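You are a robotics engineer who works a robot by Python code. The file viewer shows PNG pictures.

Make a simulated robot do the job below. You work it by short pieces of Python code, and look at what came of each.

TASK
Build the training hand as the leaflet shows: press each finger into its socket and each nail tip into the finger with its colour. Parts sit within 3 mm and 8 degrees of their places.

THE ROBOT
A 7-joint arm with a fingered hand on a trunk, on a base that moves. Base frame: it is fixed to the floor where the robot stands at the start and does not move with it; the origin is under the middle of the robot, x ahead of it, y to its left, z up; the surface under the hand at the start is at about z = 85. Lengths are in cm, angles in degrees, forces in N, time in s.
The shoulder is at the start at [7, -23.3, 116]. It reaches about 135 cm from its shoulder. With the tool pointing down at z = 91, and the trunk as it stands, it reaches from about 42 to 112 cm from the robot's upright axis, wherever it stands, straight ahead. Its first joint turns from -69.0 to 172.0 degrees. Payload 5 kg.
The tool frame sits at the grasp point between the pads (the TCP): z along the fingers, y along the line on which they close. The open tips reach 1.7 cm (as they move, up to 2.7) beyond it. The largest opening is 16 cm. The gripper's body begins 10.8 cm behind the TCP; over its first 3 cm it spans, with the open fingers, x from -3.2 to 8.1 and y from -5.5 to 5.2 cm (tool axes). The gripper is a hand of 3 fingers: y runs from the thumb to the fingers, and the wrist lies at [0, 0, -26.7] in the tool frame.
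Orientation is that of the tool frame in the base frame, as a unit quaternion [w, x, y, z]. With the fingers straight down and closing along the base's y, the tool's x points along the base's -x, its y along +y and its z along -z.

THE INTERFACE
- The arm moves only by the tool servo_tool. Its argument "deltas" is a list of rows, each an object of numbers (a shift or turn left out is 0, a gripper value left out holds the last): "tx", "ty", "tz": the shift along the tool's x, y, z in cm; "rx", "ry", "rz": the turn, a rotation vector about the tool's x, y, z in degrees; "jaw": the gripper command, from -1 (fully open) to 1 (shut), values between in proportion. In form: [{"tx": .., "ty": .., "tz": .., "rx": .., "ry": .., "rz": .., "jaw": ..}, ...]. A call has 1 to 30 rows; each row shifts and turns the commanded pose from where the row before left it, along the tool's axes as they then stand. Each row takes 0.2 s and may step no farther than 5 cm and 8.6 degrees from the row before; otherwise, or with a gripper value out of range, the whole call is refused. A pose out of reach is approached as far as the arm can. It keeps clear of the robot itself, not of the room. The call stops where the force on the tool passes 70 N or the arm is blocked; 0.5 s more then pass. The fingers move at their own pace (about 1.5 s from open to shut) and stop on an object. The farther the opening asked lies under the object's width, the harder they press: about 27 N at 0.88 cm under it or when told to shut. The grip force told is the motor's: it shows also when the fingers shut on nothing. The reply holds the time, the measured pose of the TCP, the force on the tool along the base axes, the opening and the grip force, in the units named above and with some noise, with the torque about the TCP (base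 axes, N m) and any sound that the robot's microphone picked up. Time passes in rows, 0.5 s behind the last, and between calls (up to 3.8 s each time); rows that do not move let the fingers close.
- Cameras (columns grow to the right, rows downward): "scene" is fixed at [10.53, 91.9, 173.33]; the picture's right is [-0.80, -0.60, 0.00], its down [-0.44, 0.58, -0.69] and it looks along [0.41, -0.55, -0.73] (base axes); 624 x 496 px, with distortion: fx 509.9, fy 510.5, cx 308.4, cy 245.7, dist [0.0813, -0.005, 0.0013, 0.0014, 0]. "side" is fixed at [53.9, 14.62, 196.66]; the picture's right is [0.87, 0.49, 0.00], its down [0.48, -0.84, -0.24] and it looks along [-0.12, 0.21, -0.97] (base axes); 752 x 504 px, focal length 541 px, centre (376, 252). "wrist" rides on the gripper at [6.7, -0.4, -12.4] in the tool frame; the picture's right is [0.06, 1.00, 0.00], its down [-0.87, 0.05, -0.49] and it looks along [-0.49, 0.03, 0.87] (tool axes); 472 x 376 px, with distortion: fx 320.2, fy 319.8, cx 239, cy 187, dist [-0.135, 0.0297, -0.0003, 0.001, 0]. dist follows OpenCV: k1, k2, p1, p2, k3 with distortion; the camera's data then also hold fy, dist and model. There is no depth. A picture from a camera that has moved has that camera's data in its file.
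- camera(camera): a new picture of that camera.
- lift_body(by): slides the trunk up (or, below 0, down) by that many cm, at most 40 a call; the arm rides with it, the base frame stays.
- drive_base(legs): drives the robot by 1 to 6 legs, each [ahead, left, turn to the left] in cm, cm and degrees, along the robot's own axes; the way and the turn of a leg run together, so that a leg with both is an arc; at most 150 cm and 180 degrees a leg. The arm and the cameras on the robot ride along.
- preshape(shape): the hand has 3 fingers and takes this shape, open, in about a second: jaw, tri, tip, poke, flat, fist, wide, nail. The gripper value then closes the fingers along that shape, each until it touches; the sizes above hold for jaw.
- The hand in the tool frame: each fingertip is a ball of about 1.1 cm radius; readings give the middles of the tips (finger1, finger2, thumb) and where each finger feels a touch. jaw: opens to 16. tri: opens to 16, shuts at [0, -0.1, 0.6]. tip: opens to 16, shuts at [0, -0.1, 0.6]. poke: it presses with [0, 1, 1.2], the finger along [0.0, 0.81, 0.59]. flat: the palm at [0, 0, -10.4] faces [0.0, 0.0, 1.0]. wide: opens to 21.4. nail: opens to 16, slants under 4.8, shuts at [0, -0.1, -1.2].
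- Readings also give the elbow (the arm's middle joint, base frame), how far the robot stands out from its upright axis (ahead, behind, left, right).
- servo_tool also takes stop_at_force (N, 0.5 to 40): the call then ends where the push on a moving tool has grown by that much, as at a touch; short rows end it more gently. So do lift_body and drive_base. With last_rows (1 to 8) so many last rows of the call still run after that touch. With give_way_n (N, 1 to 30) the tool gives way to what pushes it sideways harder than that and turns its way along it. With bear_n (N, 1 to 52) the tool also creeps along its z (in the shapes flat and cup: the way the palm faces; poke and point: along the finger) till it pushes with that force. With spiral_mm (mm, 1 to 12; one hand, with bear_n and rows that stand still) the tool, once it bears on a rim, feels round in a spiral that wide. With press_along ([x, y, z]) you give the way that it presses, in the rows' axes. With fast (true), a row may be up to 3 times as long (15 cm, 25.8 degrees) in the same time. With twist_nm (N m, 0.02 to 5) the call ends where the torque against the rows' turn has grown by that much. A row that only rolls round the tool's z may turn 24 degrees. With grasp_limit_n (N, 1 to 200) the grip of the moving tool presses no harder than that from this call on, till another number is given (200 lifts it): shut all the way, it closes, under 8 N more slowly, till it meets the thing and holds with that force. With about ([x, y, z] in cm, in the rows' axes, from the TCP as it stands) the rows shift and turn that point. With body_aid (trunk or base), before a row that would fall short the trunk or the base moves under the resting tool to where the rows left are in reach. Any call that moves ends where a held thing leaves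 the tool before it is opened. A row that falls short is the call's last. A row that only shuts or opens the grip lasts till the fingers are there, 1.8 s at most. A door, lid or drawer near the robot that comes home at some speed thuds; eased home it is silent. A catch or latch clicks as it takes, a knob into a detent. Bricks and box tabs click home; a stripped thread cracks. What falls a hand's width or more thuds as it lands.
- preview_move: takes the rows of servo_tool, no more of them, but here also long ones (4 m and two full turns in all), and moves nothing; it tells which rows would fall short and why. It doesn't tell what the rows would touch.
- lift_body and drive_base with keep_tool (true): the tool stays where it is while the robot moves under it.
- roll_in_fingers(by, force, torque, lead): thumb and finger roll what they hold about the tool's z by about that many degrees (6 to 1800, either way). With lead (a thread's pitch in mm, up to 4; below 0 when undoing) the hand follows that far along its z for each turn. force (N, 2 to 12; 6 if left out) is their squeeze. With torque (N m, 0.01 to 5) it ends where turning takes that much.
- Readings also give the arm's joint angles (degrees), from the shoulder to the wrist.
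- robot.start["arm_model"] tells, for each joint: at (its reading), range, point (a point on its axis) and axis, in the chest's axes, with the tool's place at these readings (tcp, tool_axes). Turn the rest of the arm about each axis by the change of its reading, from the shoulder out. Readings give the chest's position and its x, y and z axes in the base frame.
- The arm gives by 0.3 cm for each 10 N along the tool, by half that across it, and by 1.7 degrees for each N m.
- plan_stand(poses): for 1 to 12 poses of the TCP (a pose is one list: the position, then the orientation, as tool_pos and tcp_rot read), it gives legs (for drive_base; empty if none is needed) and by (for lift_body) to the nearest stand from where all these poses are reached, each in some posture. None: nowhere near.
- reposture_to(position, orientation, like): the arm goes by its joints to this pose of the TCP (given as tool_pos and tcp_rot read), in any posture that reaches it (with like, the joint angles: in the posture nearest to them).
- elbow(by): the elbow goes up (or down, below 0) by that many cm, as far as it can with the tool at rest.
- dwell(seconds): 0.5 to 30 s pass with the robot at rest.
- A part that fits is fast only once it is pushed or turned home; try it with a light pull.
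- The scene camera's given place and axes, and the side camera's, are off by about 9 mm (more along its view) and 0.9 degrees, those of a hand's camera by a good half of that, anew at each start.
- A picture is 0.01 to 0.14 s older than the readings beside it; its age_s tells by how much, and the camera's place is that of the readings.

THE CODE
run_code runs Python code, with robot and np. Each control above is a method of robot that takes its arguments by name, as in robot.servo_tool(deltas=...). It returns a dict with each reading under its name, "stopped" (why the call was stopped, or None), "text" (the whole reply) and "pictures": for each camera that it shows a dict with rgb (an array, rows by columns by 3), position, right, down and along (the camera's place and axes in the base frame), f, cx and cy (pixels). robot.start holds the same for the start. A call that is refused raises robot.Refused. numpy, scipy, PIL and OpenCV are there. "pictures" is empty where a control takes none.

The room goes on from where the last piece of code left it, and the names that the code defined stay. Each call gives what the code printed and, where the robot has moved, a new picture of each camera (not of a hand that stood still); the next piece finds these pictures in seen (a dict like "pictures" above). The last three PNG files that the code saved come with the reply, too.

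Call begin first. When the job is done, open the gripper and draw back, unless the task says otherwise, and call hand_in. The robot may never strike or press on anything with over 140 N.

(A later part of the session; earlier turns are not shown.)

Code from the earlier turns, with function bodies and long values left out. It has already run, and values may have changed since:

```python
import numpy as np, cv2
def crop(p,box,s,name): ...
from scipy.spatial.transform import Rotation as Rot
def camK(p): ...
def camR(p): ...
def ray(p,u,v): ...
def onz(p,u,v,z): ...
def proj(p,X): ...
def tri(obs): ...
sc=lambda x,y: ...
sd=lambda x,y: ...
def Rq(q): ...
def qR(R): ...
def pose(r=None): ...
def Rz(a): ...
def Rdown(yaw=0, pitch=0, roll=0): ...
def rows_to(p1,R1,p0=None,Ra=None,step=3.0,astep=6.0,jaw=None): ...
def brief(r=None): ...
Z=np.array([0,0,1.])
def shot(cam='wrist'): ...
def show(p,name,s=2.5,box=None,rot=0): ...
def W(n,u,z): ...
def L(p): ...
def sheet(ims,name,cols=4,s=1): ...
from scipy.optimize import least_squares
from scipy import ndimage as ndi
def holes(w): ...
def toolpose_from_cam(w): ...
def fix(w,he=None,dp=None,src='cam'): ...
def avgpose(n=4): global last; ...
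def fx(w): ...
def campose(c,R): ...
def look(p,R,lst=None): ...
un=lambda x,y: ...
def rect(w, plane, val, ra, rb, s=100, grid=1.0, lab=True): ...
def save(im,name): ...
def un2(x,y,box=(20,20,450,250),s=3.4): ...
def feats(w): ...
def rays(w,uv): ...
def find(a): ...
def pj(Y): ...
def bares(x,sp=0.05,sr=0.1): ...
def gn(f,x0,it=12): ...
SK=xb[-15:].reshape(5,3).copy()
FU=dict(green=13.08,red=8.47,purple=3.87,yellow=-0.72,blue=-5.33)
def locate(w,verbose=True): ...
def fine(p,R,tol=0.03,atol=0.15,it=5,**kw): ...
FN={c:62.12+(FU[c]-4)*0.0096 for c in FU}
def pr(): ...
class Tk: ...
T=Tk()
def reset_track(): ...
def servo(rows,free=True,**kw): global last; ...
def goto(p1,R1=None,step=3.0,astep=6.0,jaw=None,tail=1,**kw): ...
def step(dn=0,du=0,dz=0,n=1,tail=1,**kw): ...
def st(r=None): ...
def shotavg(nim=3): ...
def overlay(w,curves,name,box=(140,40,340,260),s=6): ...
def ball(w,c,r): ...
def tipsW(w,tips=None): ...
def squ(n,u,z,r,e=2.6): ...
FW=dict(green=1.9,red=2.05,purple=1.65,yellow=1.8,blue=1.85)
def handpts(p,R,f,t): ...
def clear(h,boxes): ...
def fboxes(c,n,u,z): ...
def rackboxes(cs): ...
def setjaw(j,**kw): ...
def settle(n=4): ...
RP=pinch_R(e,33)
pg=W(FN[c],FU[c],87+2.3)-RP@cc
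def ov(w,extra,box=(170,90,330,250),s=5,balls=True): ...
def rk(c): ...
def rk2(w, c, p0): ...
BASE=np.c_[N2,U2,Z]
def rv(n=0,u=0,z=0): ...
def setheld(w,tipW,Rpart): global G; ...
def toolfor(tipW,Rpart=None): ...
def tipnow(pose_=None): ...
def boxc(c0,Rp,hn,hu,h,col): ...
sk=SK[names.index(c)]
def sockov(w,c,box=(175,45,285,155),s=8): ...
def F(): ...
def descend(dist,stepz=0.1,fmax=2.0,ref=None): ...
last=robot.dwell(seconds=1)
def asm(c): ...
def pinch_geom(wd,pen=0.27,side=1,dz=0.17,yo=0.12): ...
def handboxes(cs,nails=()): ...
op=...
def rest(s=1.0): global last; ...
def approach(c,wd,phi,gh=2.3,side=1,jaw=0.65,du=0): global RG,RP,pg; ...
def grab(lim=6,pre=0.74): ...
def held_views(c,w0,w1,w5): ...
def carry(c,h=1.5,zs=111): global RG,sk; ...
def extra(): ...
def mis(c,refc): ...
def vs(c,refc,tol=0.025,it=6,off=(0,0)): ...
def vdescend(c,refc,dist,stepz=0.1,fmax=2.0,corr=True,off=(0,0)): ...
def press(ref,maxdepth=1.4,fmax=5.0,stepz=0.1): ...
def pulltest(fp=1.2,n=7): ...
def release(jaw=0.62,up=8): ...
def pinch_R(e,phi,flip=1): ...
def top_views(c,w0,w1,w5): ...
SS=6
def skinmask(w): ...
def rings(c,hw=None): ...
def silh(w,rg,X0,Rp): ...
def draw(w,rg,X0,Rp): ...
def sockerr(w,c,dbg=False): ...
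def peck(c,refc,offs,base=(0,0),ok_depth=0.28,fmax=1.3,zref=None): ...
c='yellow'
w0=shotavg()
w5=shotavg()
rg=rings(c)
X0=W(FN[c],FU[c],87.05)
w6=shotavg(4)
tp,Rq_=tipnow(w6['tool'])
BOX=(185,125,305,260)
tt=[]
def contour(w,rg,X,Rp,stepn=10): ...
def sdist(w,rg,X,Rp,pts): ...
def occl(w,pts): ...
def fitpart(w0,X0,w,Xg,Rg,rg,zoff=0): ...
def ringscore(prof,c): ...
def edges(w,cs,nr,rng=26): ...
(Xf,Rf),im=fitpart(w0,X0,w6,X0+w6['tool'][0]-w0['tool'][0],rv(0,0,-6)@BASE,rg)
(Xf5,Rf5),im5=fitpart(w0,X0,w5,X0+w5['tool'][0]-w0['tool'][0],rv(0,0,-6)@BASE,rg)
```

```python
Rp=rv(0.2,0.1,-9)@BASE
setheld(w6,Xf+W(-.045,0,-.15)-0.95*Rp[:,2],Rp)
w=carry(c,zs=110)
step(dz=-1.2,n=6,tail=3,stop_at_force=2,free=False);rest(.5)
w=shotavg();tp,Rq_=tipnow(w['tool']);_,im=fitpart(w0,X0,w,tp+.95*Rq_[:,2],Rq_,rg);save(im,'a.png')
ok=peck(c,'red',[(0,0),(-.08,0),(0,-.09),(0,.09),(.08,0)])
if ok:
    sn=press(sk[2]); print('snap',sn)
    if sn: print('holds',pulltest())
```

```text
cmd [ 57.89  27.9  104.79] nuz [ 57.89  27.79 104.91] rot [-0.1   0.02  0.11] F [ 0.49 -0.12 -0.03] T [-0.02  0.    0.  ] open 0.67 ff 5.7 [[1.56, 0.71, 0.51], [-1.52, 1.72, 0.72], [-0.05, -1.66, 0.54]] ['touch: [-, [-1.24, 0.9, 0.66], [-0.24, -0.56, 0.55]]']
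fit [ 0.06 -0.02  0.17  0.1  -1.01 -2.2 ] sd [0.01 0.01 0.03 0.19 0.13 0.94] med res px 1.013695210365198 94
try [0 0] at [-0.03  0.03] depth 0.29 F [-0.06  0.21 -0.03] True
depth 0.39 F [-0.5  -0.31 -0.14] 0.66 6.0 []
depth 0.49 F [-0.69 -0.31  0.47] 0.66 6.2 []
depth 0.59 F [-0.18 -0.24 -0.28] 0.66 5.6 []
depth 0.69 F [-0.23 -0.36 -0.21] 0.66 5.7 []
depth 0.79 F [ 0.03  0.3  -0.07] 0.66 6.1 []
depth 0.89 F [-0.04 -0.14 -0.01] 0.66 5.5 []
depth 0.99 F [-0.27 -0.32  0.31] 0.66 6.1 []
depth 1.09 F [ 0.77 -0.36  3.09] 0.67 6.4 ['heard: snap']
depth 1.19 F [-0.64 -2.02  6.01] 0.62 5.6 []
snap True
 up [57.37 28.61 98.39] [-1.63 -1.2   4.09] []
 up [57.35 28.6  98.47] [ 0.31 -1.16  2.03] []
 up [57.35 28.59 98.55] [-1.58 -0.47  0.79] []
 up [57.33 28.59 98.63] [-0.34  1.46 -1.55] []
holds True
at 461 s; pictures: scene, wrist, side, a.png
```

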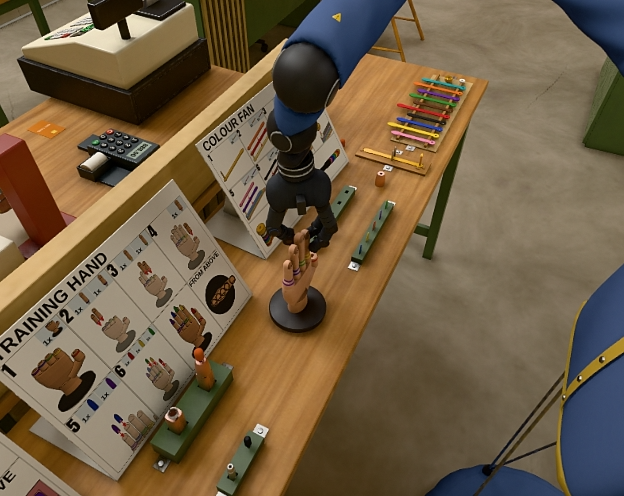

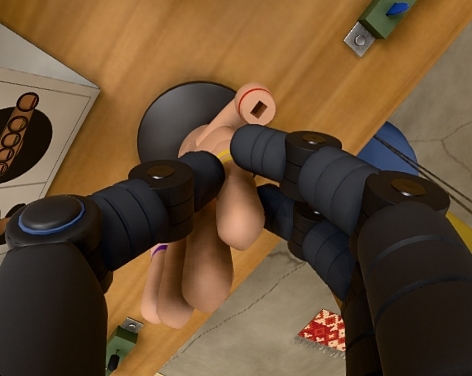

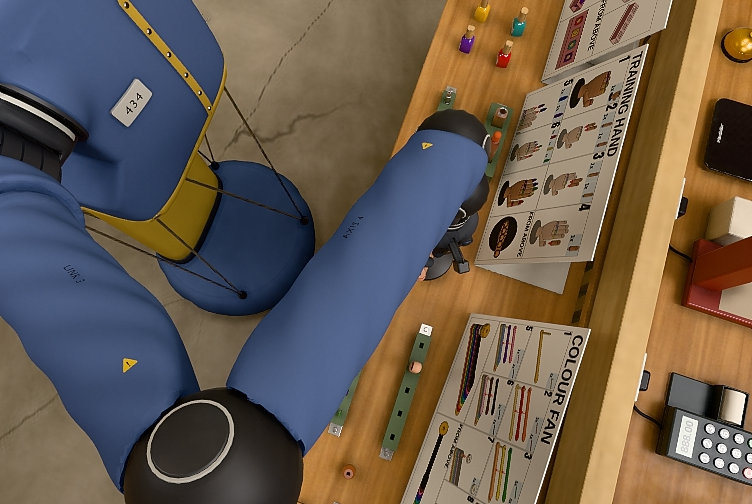

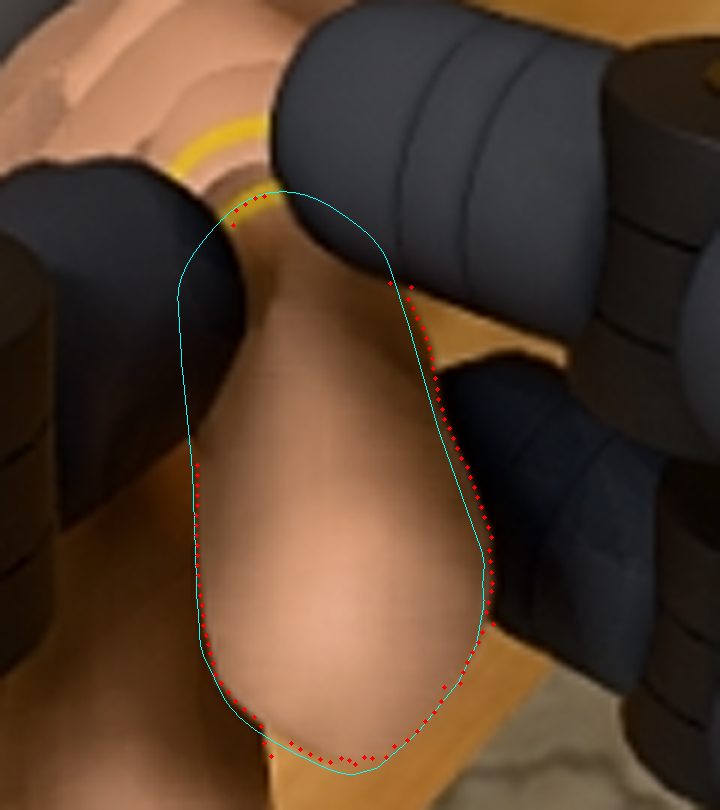

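```python
release(up=10)
c='red'
f,t,e,cc=pinch_geom(1.98,side=-1)
for yaw in (0,8):
    R=rv(0,0,yaw)@pinch_R(e,0); p2=SK[4]+2.3*Z-R@cc
    hb=handboxes(['blue','purple','green','yellow'])
    print(clear(handpts(p2,R,f,t),hb)[:4],[x for x in clear(handpts(p2,R,f,t),hb) if x[1]=='body'][0],[min(clear(handpts(p2+dz*Z,R,*op(y)),hb)[0] for dz in (0,1,2,3,4)) for y in (2.2,2.6)])
goto(W(58,22,114),pinch_R(e,0),step=2)
wa=approach(c,1.98,0,side=-1,jaw=0.6)
goto(pg+3*Z,RP,step=.8,stop_at_force=3)
goto(pg,RP,step=.8,stop_at_force=3);rest();st()
w0=shotavg()
w1=grab(pre=0.68)
step(dz=1.5,n=5,stop_at_force=4);st()
step(dz=6,n=4);rest();st()
w5=shotavg()
BOX=(180,115,305,255); rg=rings(c); X0=W(FN[c],FU[c],87.05)
(Xf5,Rf5),im5=fitpart(w0,X0,w5,X0+w5['tool'][0]-w0['tool'][0],rv(0,0,-3)@BASE,rg)
save(np.hstack([draw(w0,rg,X0,BASE),im5]),'a.png')
```

```text
cmd [ 57.84  28.02 102.32] nuz [ 57.92  27.98 102.49] rot [-0.1   0.02  0.11] F [-0.11  0.55 -0.29] T [0.02 0.01 0.  ] open 3.04 ff 0.0 [[1.47, 2.5, 0.59], [-1.52, 2.56, 0.61], [0.05, -2.65, 0.48]] []
cmd [ 57.88  28.03 112.33] nuz [ 57.93  27.97 112.35] rot [-0.04  0.12  0.21] F [ 0.27 -0.18 -0.03] T [ 0.01  0.02 -0.02] open 3.04 ff 0.1 [[1.47, 2.5, 0.59], [-1.52, 2.56, 0.61], [0.05, -2.65, 0.48]] []
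[(1.0, 'th', 'palm2'), (1.03, 'th', 'palm3'), (1.08, 'f2', 'palm2'), (1.11, 'f2', 'palm3')] (3.06, 'body', 'green_up') [(1.08, 'th', 'palm2'), (1.22, 'th', 'palm2')]
[(0.71, 'th', 'palm2'), (0.76, 'th', 'palm3'), (1.23, 'th', 'palm'), (1.32, 'f2', 'palm2')] (2.79, 'body', 'green_up') [(0.77, 'th', 'palm2'), (0.9, 'th', 'palm2')]
cmd [62.65  7.83 95.79] nuz [62.71  7.72 95.88] rot [-0.19 -0.04  0.27] F [ 0.24 -0.28  0.22] T [0.   0.01 0.02] open 3.32 ff 0.1 [[1.51, 2.64, 0.56], [-1.41, 2.66, 0.7], [-0.06, -2.72, 0.53]] []
cmd [62.63  7.83 89.78] nuz [62.61  7.78 89.61] rot [-0.19 -0.04  0.27] F [-0.08  0.17  0.02] T [-0.01  0.05  0.  ] open 3.32 ff 0.0 [[1.51, 2.64, 0.56], [-1.41, 2.66, 0.7], [-0.06, -2.72, 0.53]] []
cmd [62.63  7.83 89.76] nuz [62.61  7.79 89.64] rot [-0.19 -0.04  0.27] F [-0.02 -0.12  0.2 ] T [-0.01  0.03  0.01] open 1.19 ff 5.7 [[1.54, 0.93, 0.55], [-1.46, 1.85, 0.7], [0.0, -2.0, 0.34]] ['touch: [-, [-1.25, 0.96, 0.64], [-0.28, -0.87, 0.42]]']
cmd [62.65  7.82 91.25] nuz [62.77  7.81 91.17] rot [-0.19 -0.04  0.27] F [-0.53  0.41 -0.3 ] T [ 0.02  0.02 -0.01] open 1.03 ff 6.1 [[1.47, 0.61, 0.42], [-1.55, 1.9, 0.69], [0.02, -1.72, 0.35]] ['touch: [-, [-1.34, 1.05, 0.58], [-0.34, -0.68, 0.47]]']
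cmd [62.66  7.83 97.26] nuz [62.71  7.9  97.3 ] rot [-0.19 -0.04  0.27] F [ 0.18 -0.01 -0.4 ] T [ 0.    0.   -0.03] open 1.02 ff 5.8 [[1.47, 0.61, 0.42], [-1.49, 1.87, 0.53], [0.02, -1.72, 0.35]] ['touch: [-, [-1.31, 1.06, 0.6], [-0.36, -0.85, 0.58]]']
fit [ -0.06  -0.09  -0.07  -1.88   0.76 -11.01] sd [0.02 0.03 0.03 0.45 0.23 1.04] med res px 1.4486574470676665 72
at 488 s; pictures: scene, wrist, side, a.png
```

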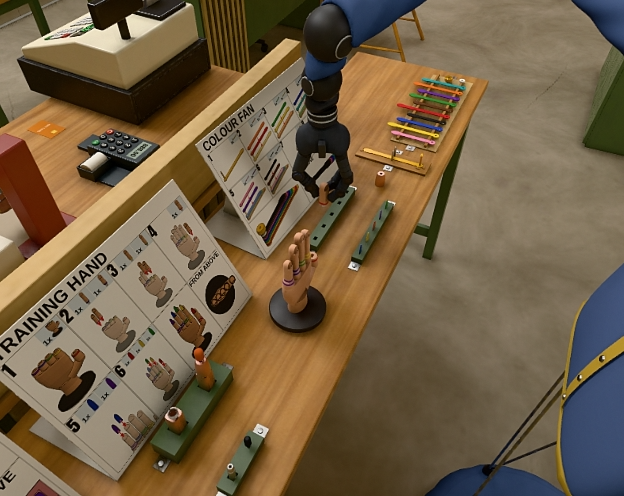

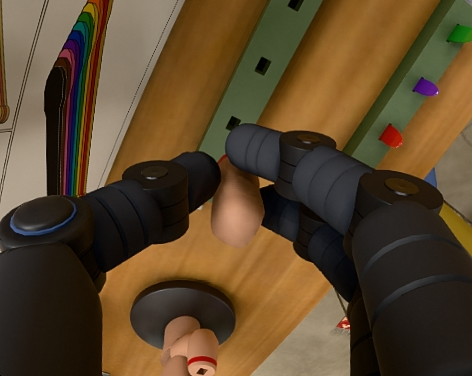

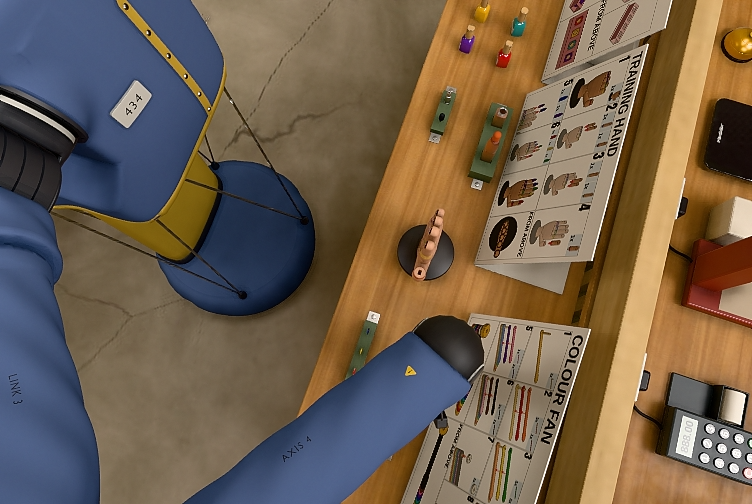

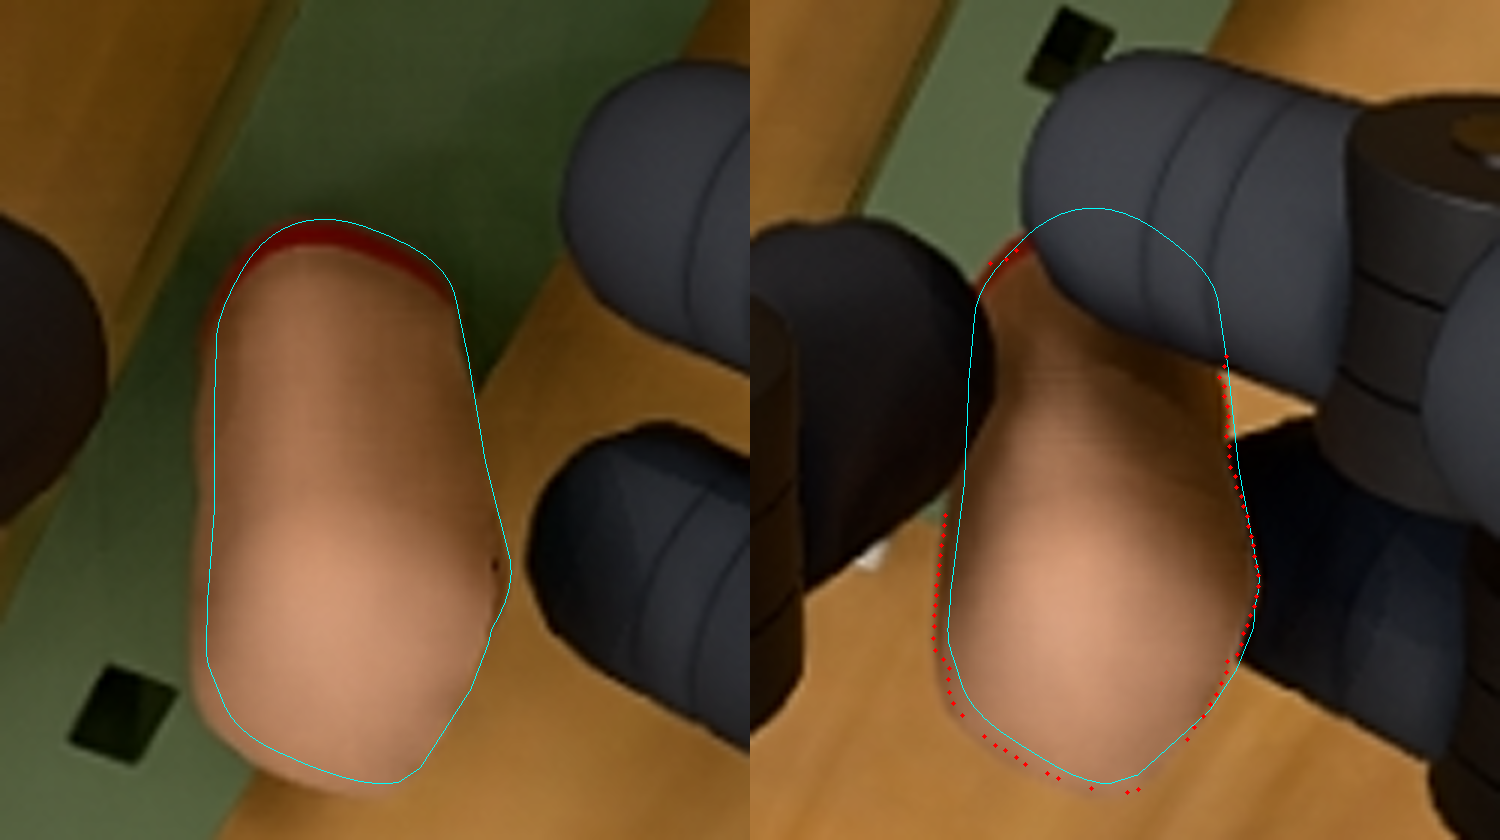

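```python
def absfit(w,Xg,Rg,rg,sig=(.15,.15,.05,.01,.01,.01)):
    x=np.zeros(7); P_=lambda x:(Xg+W(*x[:3]),rv(*x[3:6])@Rg)
    for it in range(3):
        cs,nr=contour(w,rg,*P_(x)); e,g=edges(w,cs,nr,26 if it==0 else 18); ok=(g>1.5)&~occl(w,e)&~occl(w,cs); e=e[ok]
        f=lambda x:np.r_[(sdist(w,rg,*P_(x),e)-x[6])/3,x/np.r_[sig,10]]
        s_=least_squares(f,x,loss='soft_l1',jac=lambda x:np.array([(f(x+h)-f(x-h))/(2*h.sum()) for h in np.diag([.01]*3+[.2]*3+[1])]).T); x=s_.x
    print('abs',x); return P_(x)
X0f,_=absfit(w0,X0,BASE,rg)
goto(np.r_[T.p[:2],112],step=2)
goto(W(55,21.5,112),step=2); rest(); w6=shotavg(4); st()
Rrel=w6['tool'][1]@w0['tool'][1].T
(Xf,Rf),im=fitpart(w0,X0f,w6,X0f+w6['tool'][0]-w0['tool'][0],rv(0,0,-10)@BASE,rg)
(Xf5,Rf5),im5=fitpart(w0,X0f,w5,X0f+w5['tool'][0]-w0['tool'][0],rv(0,0,-10)@BASE,rg)
save(np.hstack([draw(w0,rg,X0f,BASE),im]),'a.png')
```

```text
abs [-0.13  0.43 -0.49 -0.    0.   -0.   11.55]
cmd [ 54.96  21.45 111.98] nuz [ 54.89  21.37 111.94] rot [-0.19 -0.04  0.27] F [ 0.27 -0.14 -0.15] T [-0.    0.03  0.01] open 1.02 ff 5.9 [[1.47, 0.61, 0.42], [-1.49, 1.87, 0.53], [0.02, -1.72, 0.35]] ['touch: [-, [-1.32, 1.03, 0.6], [-0.4, -0.84, 0.45]]']
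fit [-0.03 -0.41  0.43 -1.02  2.78  3.91] sd [0.02 0.05 0.04 0.76 0.2  0.9 ] med res px 1.829619512195145 82
fit [-0.   -0.32  0.41  0.83  2.43  1.61] sd [0.02 0.04 0.04 0.75 0.22 1.1 ] med res px 1.7492372918032895 70
at 494 s; pictures: scene, wrist, side, a.png
```

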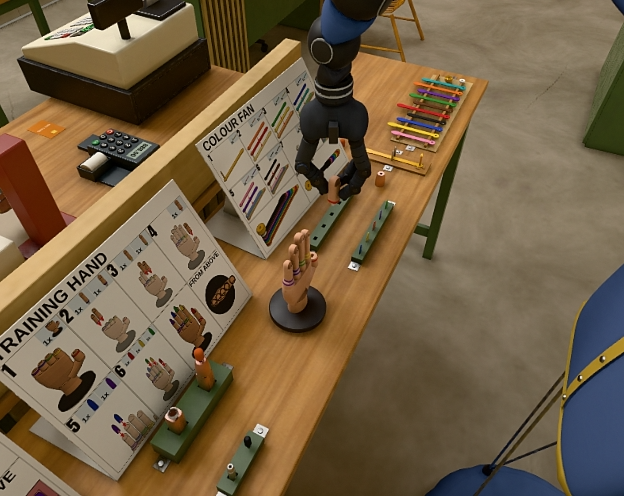

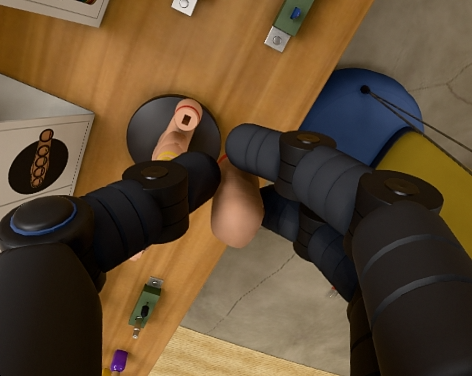

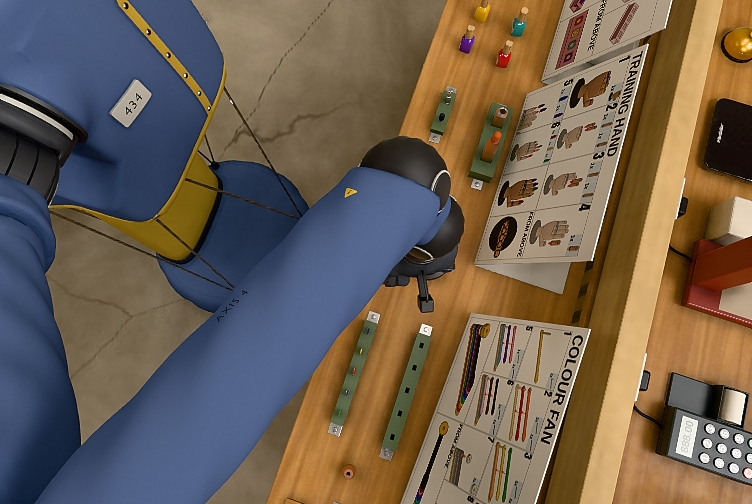

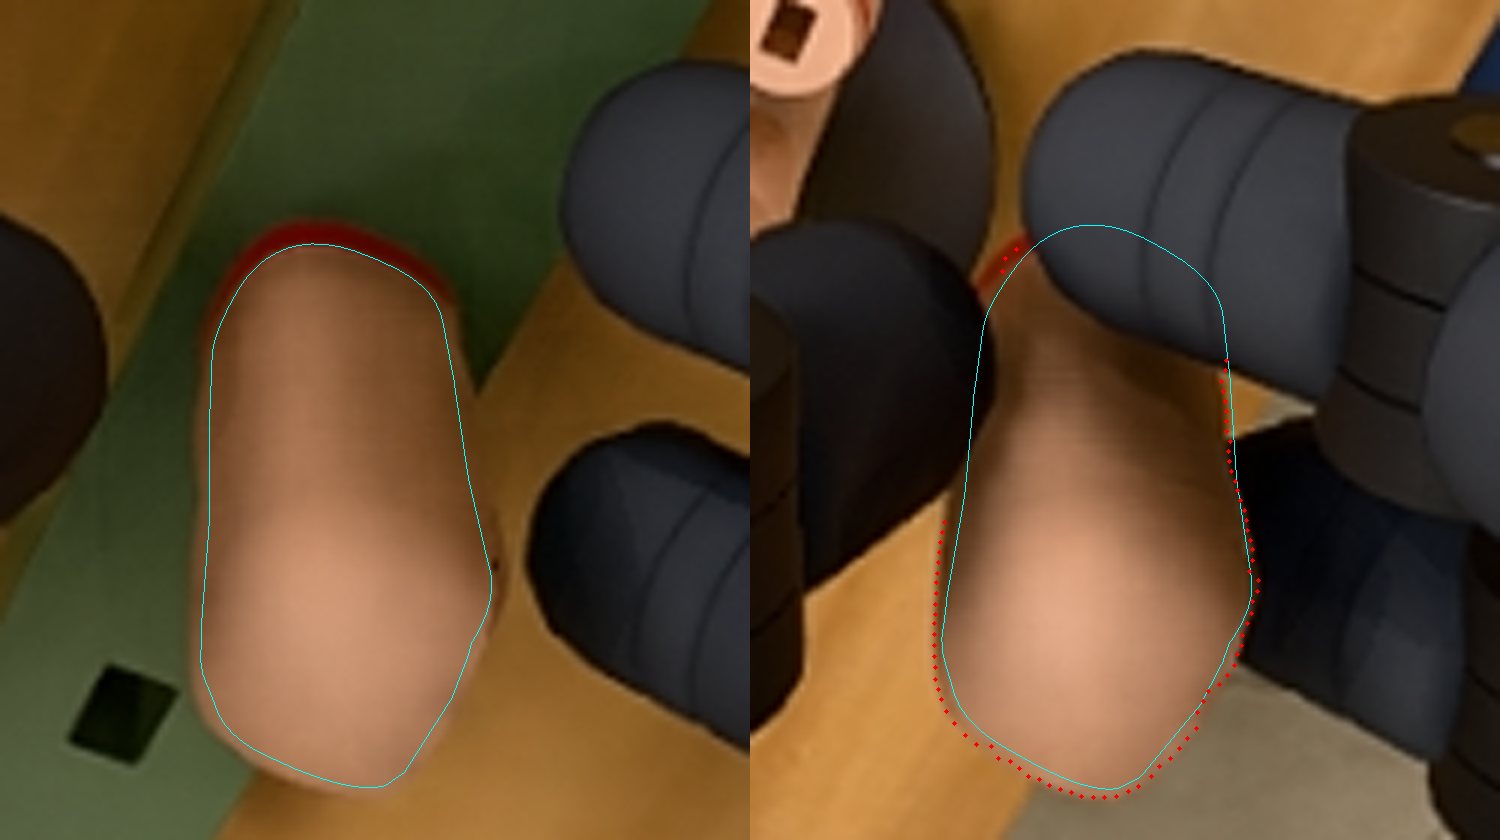

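```python
goto(W(50.5,21.5,112),step=2); rest(); w6=shotavg(4)
FW['red']=2.13; rg=rings(c); FW['red']=2.05
X0f,_=absfit(w0,X0+.1*Z,BASE,rg,sig=(.15,.15,.003,.01,.01,.01))
def fitpart(w0,X0,w,Xg,Rg,rg,sz=.02):
    cs0,nr0=contour(w0,rg,X0,BASE); e0,g0=edges(w0,cs0,nr0,16); d0=sdist(w0,rg,X0,BASE,e0); d0=ndi.median_filter(d0,5,mode='wrap')
    x=np.zeros(6); P_=lambda x:(Xg+W(*x[:3]),rv(*x[3:])@Rg)
    for it in range(4):
        cs,nr=contour(w,rg,*P_(x)); e,g=edges(w,cs,nr,26 if it==0 else 16); ok=(g>1.5)&~occl(w,e)&~occl(w,cs); e=e[ok]
        Xc,Rc=P_(x)
        # map contour points back to the rack picture through the part's own frame
        allp=np.vstack([a+(b-a)*s_ for a,b in zip(rg[:-1],rg[1:]) for s_ in np.linspace(0,1,8)])
        qa=(proj(w,Xc+allp@Rc.T)+.5-BOX[:2])*SS; qb=(proj(w0,X0+allp@BASE.T)+.5-BOX[:2])*SS
        j=np.array([np.argmin(np.linalg.norm(cs0-qb[np.argmin(np.linalg.norm(qa-q,axis=1))],axis=1)) for q in cs[ok]])
        f=lambda x:np.r_[(sdist(w,rg,*P_(x),e)-d0[j])/2,x/[.15,.15,sz,3,3,5]]
        s_=least_squares(f,x,loss='soft_l1',jac=lambda x:np.array([(f(x+h)-f(x-h))/(2*h.sum()) for h in np.diag([.01]*3+[.2]*3)]).T); x=s_.x
    im=draw(w,rg,*P_(x))
    for q in e: cv2.circle(im,(int(q[0]),int(q[1])),2,(255,0,0),-1)
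    print('fit',x,'sd',np.sqrt(np.diag(np.linalg.inv(s_.jac.T@s_.jac))),'med res px',np.median(np.abs(s_.fun[:-6]))*2,len(e))
    return P_(x),im
for y0 in (-5,-10):
    (Xf,Rf),im=fitpart(w0,X0f,w6,X0f+w6['tool'][0]-w0['tool'][0],rv(0,0,y0)@BASE,rg,sz=.01)
save(np.hstack([draw(w0,rg,X0f,BASE),im]),'a.png')
```

```text
abs [ 0.06  0.09 -0.    0.    0.   -0.   -3.26]
fit [-0.03 -0.1   0.01 -1.48  0.72 -5.04] sd [0.01 0.03 0.01 0.46 0.19 1.07] med res px 2.113251543537296 87
fit [-0.02 -0.09  0.   -1.42  0.67 -1.11] sd [0.01 0.03 0.01 0.42 0.19 0.86] med res px 1.8823915430164075 88
at 496 s; pictures: scene, wrist, side, a.png
```

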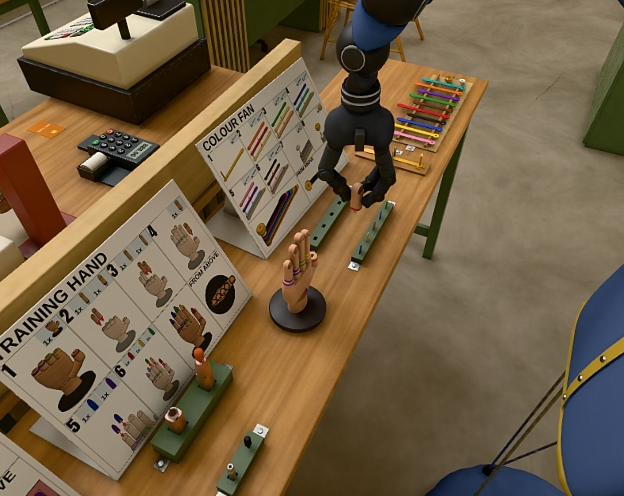

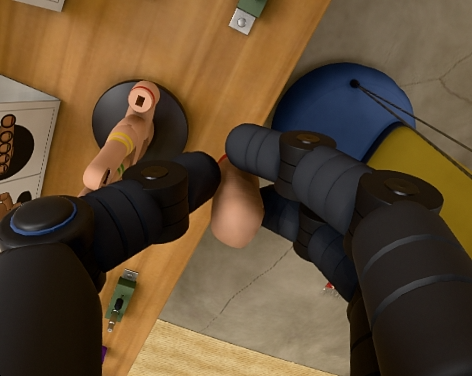

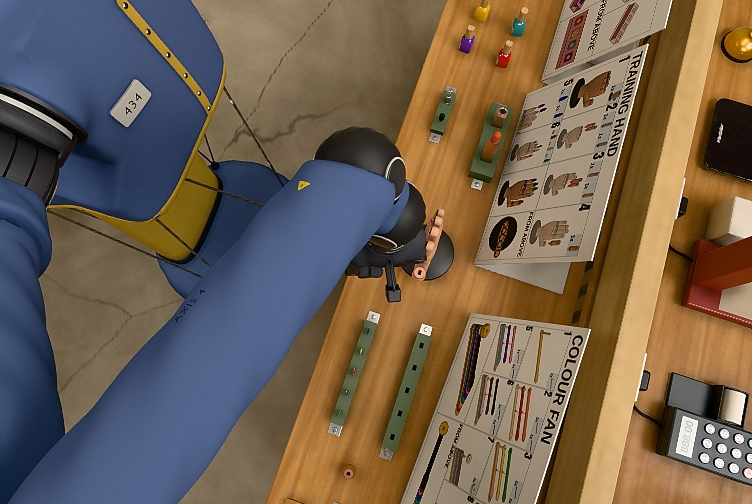

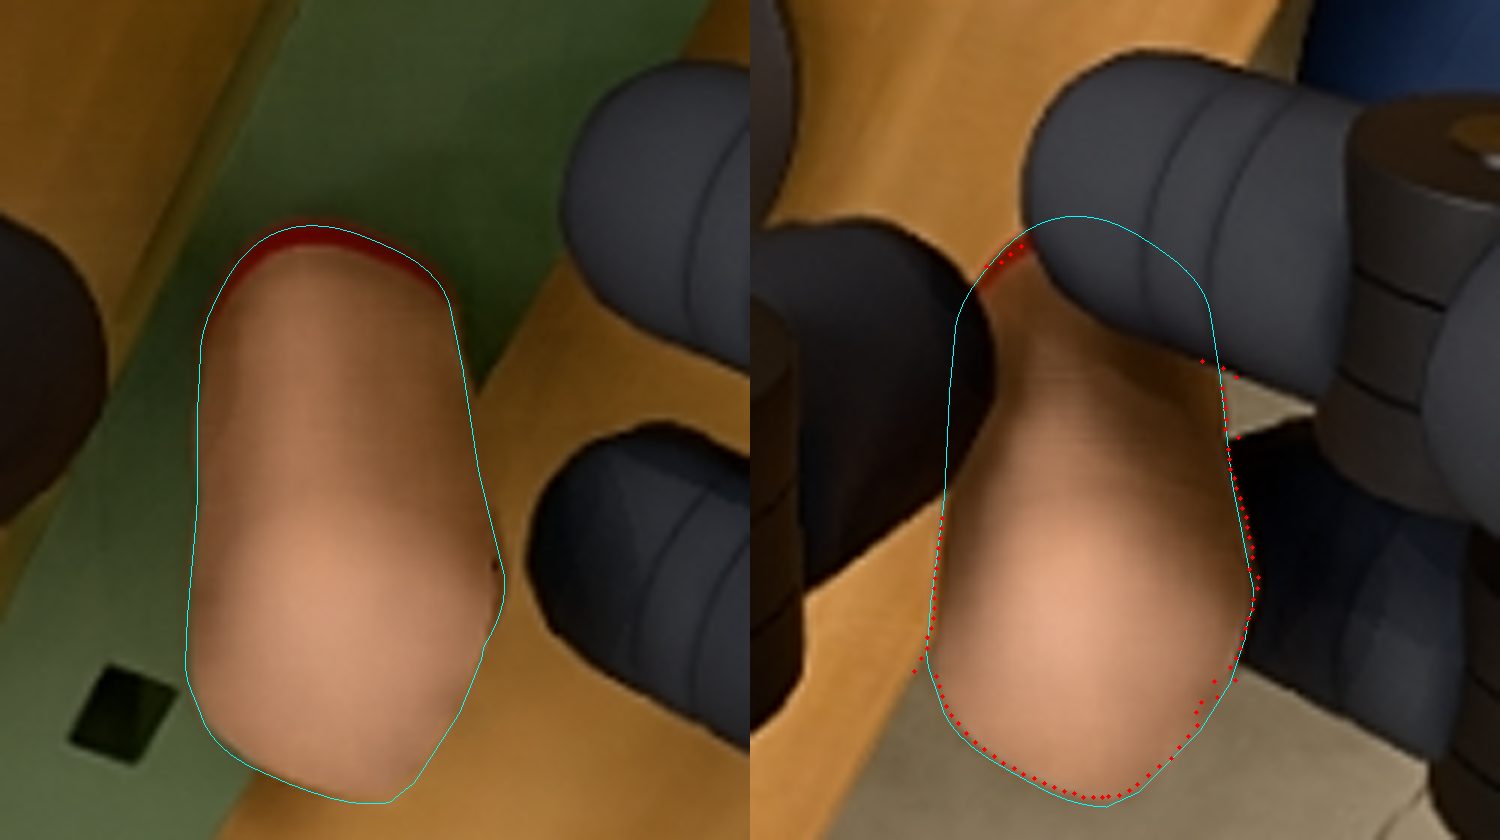

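```python
setheld(w6,Xf-0.95*Rf[:,2],Rf)
sk=SK[4]; p,R=toolfor(sk+1.5*Z); RG=R
goto(p+W(-1.5,-4,8),R); settle(8); goto(p+W(-1.5,-4.5,1),R,step=1,stop_at_force=3)
es=[]
for i in range(5):
    step(dz=-0.15,tail=3); w=shotavg(2); es.append(sockerr(w,'red')); 
print(np.array(es)); save(sockov(w,c,box=(130,60,330,260),s=4),'a.png')
```

```text
[[-0.08  0.87  0.24]
 [-0.05  0.78  0.25]
 [-0.03  0.71  0.27]
 [ 0.01  0.65  0.28]
 [ 0.    0.56  0.31]]
at 510 s; pictures: scene, wrist, side, a.png
```

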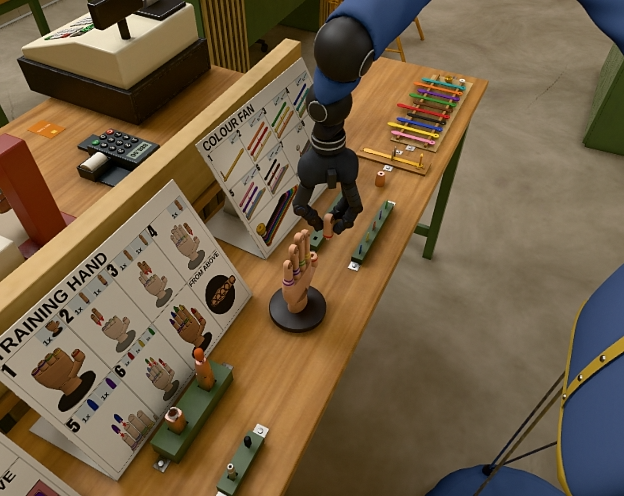

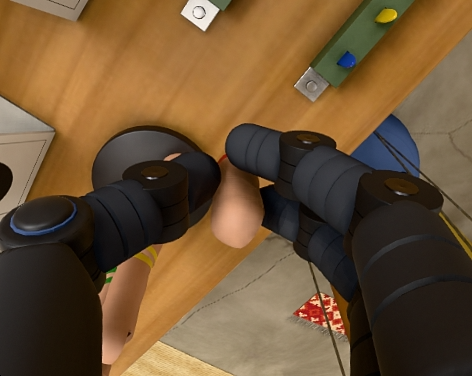

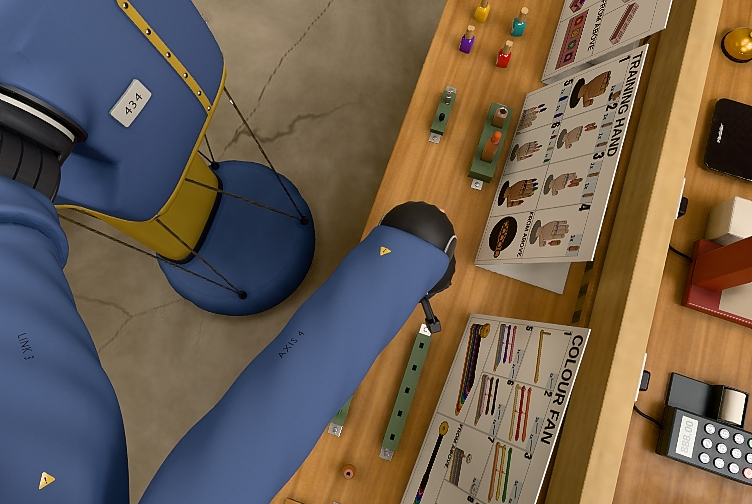

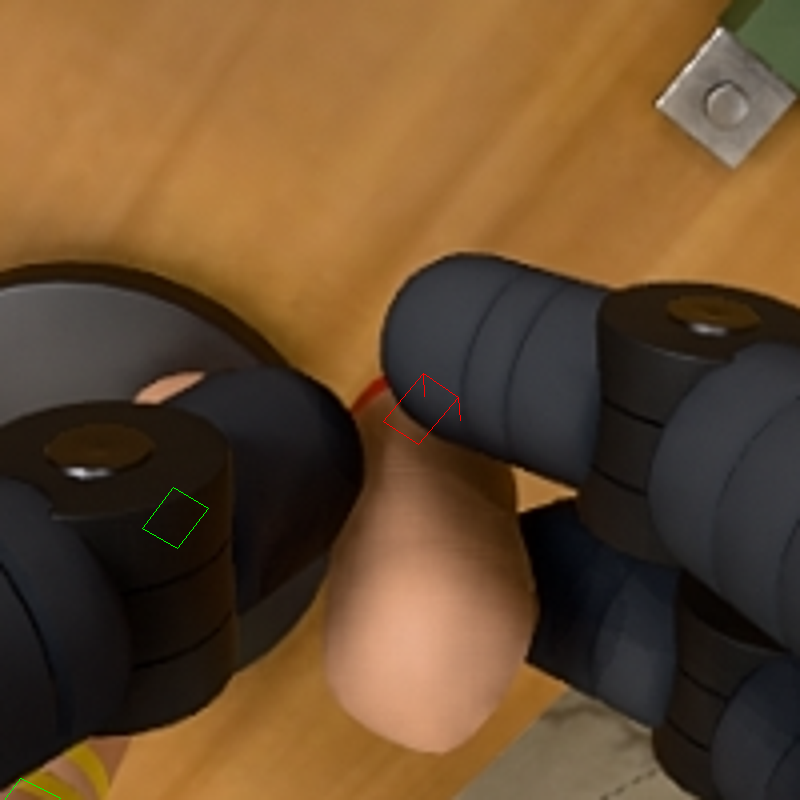

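```python
goto(p+W(-3.5,-4.5,3),R,step=1,stop_at_force=3); goto(p+W(-3.5,-0.3,3),R,step=1,stop_at_force=3)
es=[]
for i in range(6):
    step(dz=-0.15,tail=3); w=shotavg(2); es.append(sockerr(w,'red')); 
print(np.array(es),np.mean(es,0)); save(sockov(w,c,box=(130,60,330,260),s=4),'a.png')
```

```text
[[-0.    0.13  0.05]
 [-0.01  0.07  0.05]
 [-0.02  0.08  0.04]
 [-0.06  0.1   0.05]
 [ 0.01  0.15  0.05]
 [-0.    0.07  0.04]] [-0.01  0.1   0.05]
at 520 s; pictures: scene, wrist, side, a.png
```

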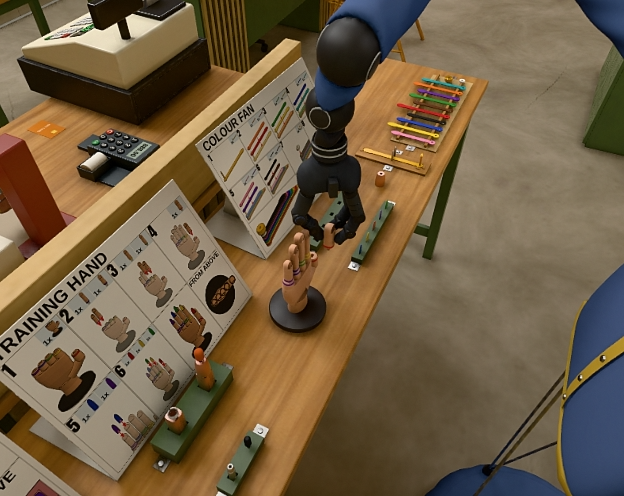

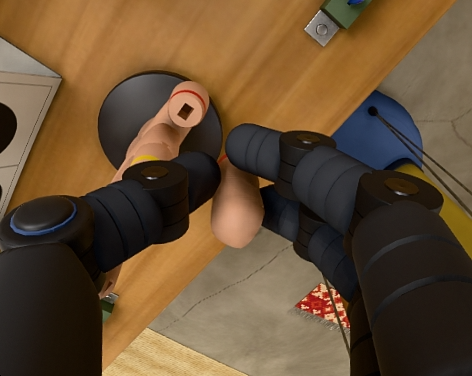

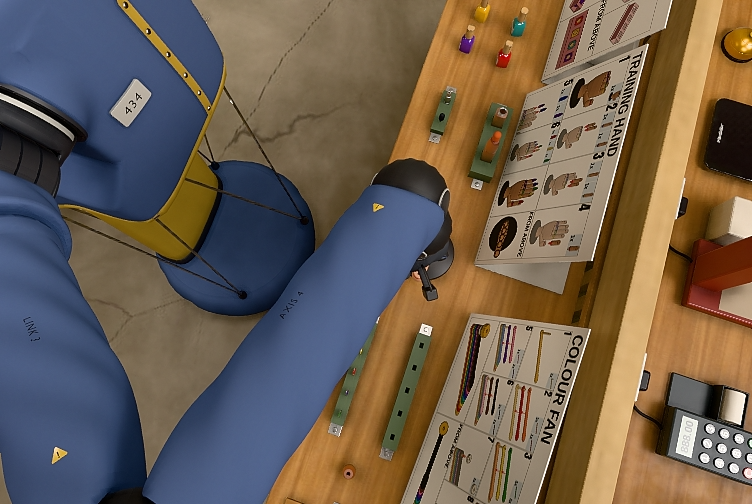

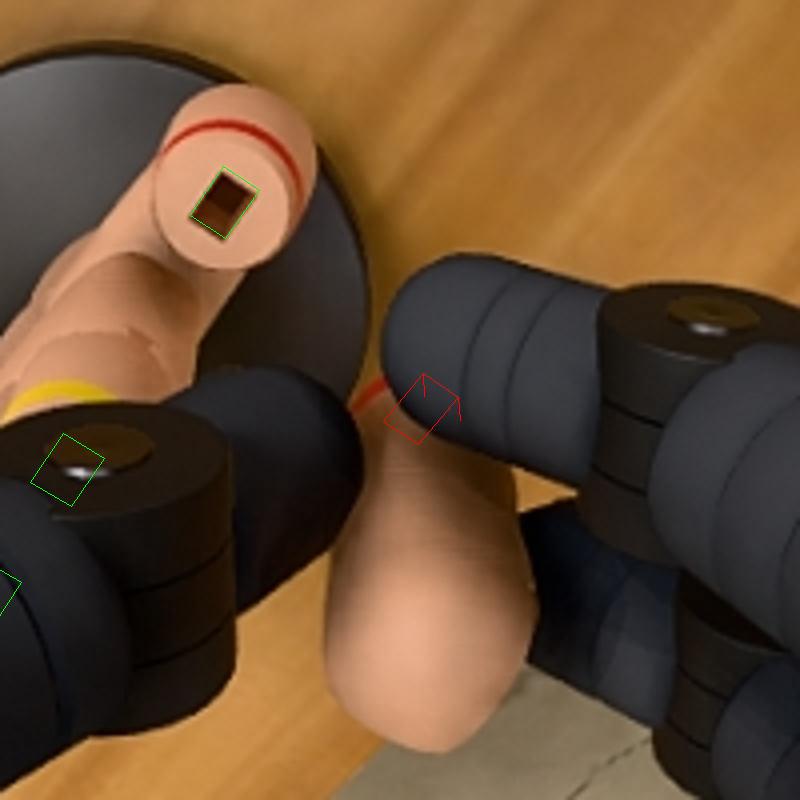

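```python
st()
goto(p+W(-3.5,-2,2),R,step=1,stop_at_force=3); goto(p+W(0,-2,1),R,step=1,stop_at_force=3); goto(p+W(-.01,.1,0),R,step=.7,stop_at_force=3)
step(dz=-1.2,n=6,tail=3,stop_at_force=2,free=False);rest(.5);st()
w=shotavg();tp,Rq_=tipnow(w['tool']);_,im=fitpart(w0,X0f,w,tp+.95*Rq_[:,2],Rq_,rg,sz=.01);save(im,'a.png')
sockerr0=sockerr
def sockerr(w,c): return np.array([-.01,.10,0]) if c=='const' else sockerr0(w,c)
ok=peck(c,'const',[(0,0),(-.08,0),(0,-.09),(0,.09),(.08,0)])
if ok:
    sn=press(sk[2],fmax=4.5); print('snap',sn)
    if sn: print('holds',pulltest())
```

```text
cmd [ 54.42  24.39 102.77] nuz [ 54.42  24.29 102.76] rot [ 0.09 -0.2   0.04] F [-0.21  0.14 -0.51] T [ 0.04 -0.05  0.01] open 1.02 ff 6.3 [[1.47, 0.61, 0.42], [-1.49, 1.87, 0.53], [0.02, -1.72, 0.35]] ['touch: [-, [-1.3, 1.04, 0.6], [-0.29, -0.78, 0.52]]']
cmd [57.86 24.82 99.48] nuz [57.8  24.87 99.59] rot [-0.1  -0.07 -0.1 ] F [-0.08  0.08  0.1 ] T [0.01 0.02 0.01] open 1.02 ff 6.2 [[1.47, 0.61, 0.42], [-1.49, 1.87, 0.53], [0.02, -1.72, 0.35]] ['touch: [-, [-1.35, 0.92, 0.58], [-0.33, -0.78, 0.45]]']
fit [-0.01  0.03  0.    0.54 -0.02  1.81] sd [0.01 0.02 0.01 0.33 0.18 1.04] med res px 2.2078969007435485 86
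try [0 0] at [-0.  0.] depth 0.07 F [-0.36 -0.61  2.51] False
try [-0.08  0.  ] at [-0.06  0.  ] depth -0.04 F [ 0.85 -0.    1.78] False
try [ 0.   -0.09] at [-0.01 -0.07] depth -0.04 F [ 0.17 -0.33  1.47] False
try [0.   0.09] at [-0.    0.06] depth 0.07 F [ 0.62 -0.56  1.39] False
try [0.08 0.  ] at [0.06 0.01] depth 0.07 F [ 0.18 -0.24  2.13] False
at 540 s; pictures: scene, wrist, side, a.png
```

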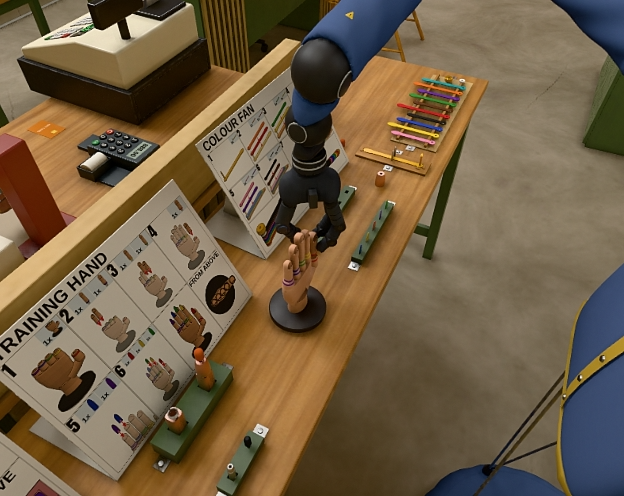

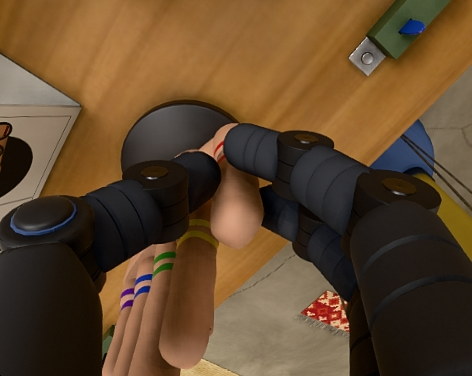

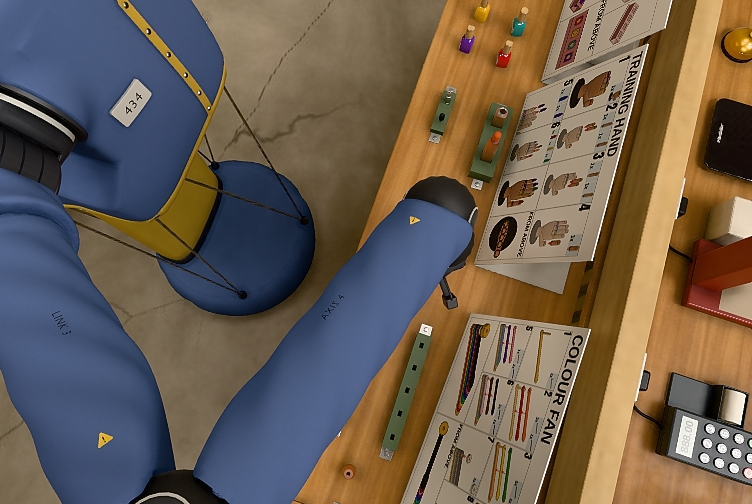

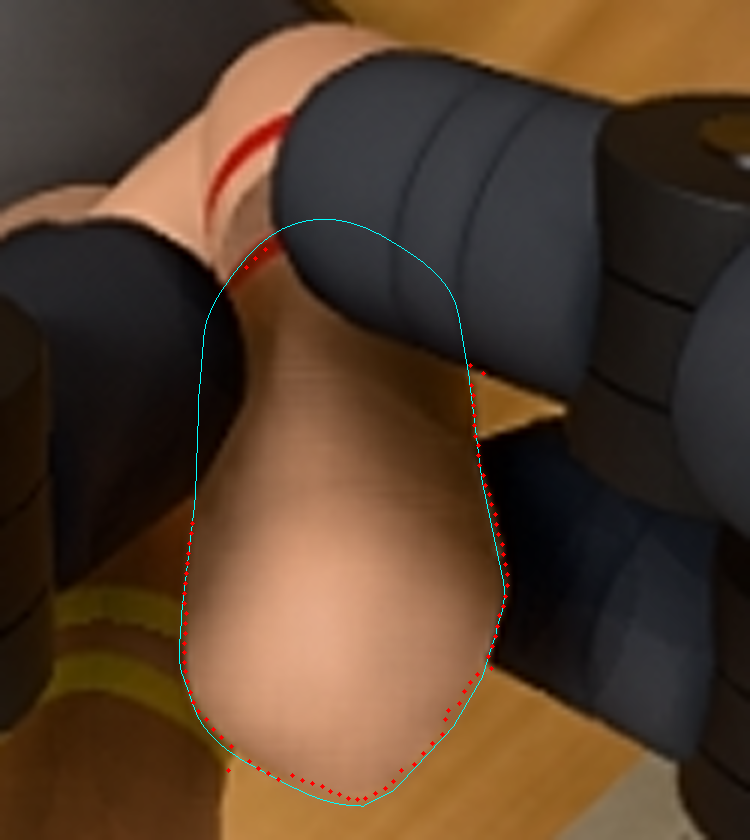

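```python
tt=[]
for i in range(12): rest(.5); tt.append(last['touch'][1:])
m=np.mean(tt,0);print(m,m.mean(0),(m[0]-m[1]),np.degrees(np.arctan2(*(m[1]-m[0])[:2]*[1,-1])))
ax=G[1][:,2]; s_=(m.mean(0)-G[0])@ax; print('axis at pinch',G[0]+s_*ax,s_,'diff nuz',L(T.R@(m.mean(0)-G[0]-s_*ax)),'normal',-G[1][:,0],np.degrees(np.arctan2(G[1][0,0],-G[1][1,0])))
w=shotavg();tp,Rq_=tipnow(w['tool']);_,im=fitpart(w0,X0f,w,tp+.95*Rq_[:,2],Rq_,rg,sz=.01)
s_=L(SK[4]); 
save(np.hstack([im,cv2.resize(ov(w,[(squ(s_[0]-.01,s_[1]+.1,s_[2],1.05,2),'cyan')],box=BOX,s=6,balls=False),im.shape[1::-1])]),'a.png')
ims=np.mean([shot('scene')['rgb'].astype(float) for i in range(4)],0).astype(np.uint8)
sheet([ims[215:285,280:350]],'c.png',cols=1,s=12)
```

```text
[[-1.28  0.98  0.61]
 [-0.3  -0.8   0.51]] [-0.79  0.09  0.56] [-0.98  1.78  0.1 ] 28.851888809901293
axis at pinch [-0.78  0.09  0.56] 3.0417495107576475 diff nuz [-0.01  0.   -0.  ] normal [-0.56  0.83  0.04] 34.203367527588355
fit [ 0.03  0.02  0.01 -0.19 -0.54  1.67] sd [0.02 0.03 0.01 0.37 0.21 0.84] med res px 2.013743306548512 86
at 546 s; pictures: scene, wrist, side, a.png, c.png
```

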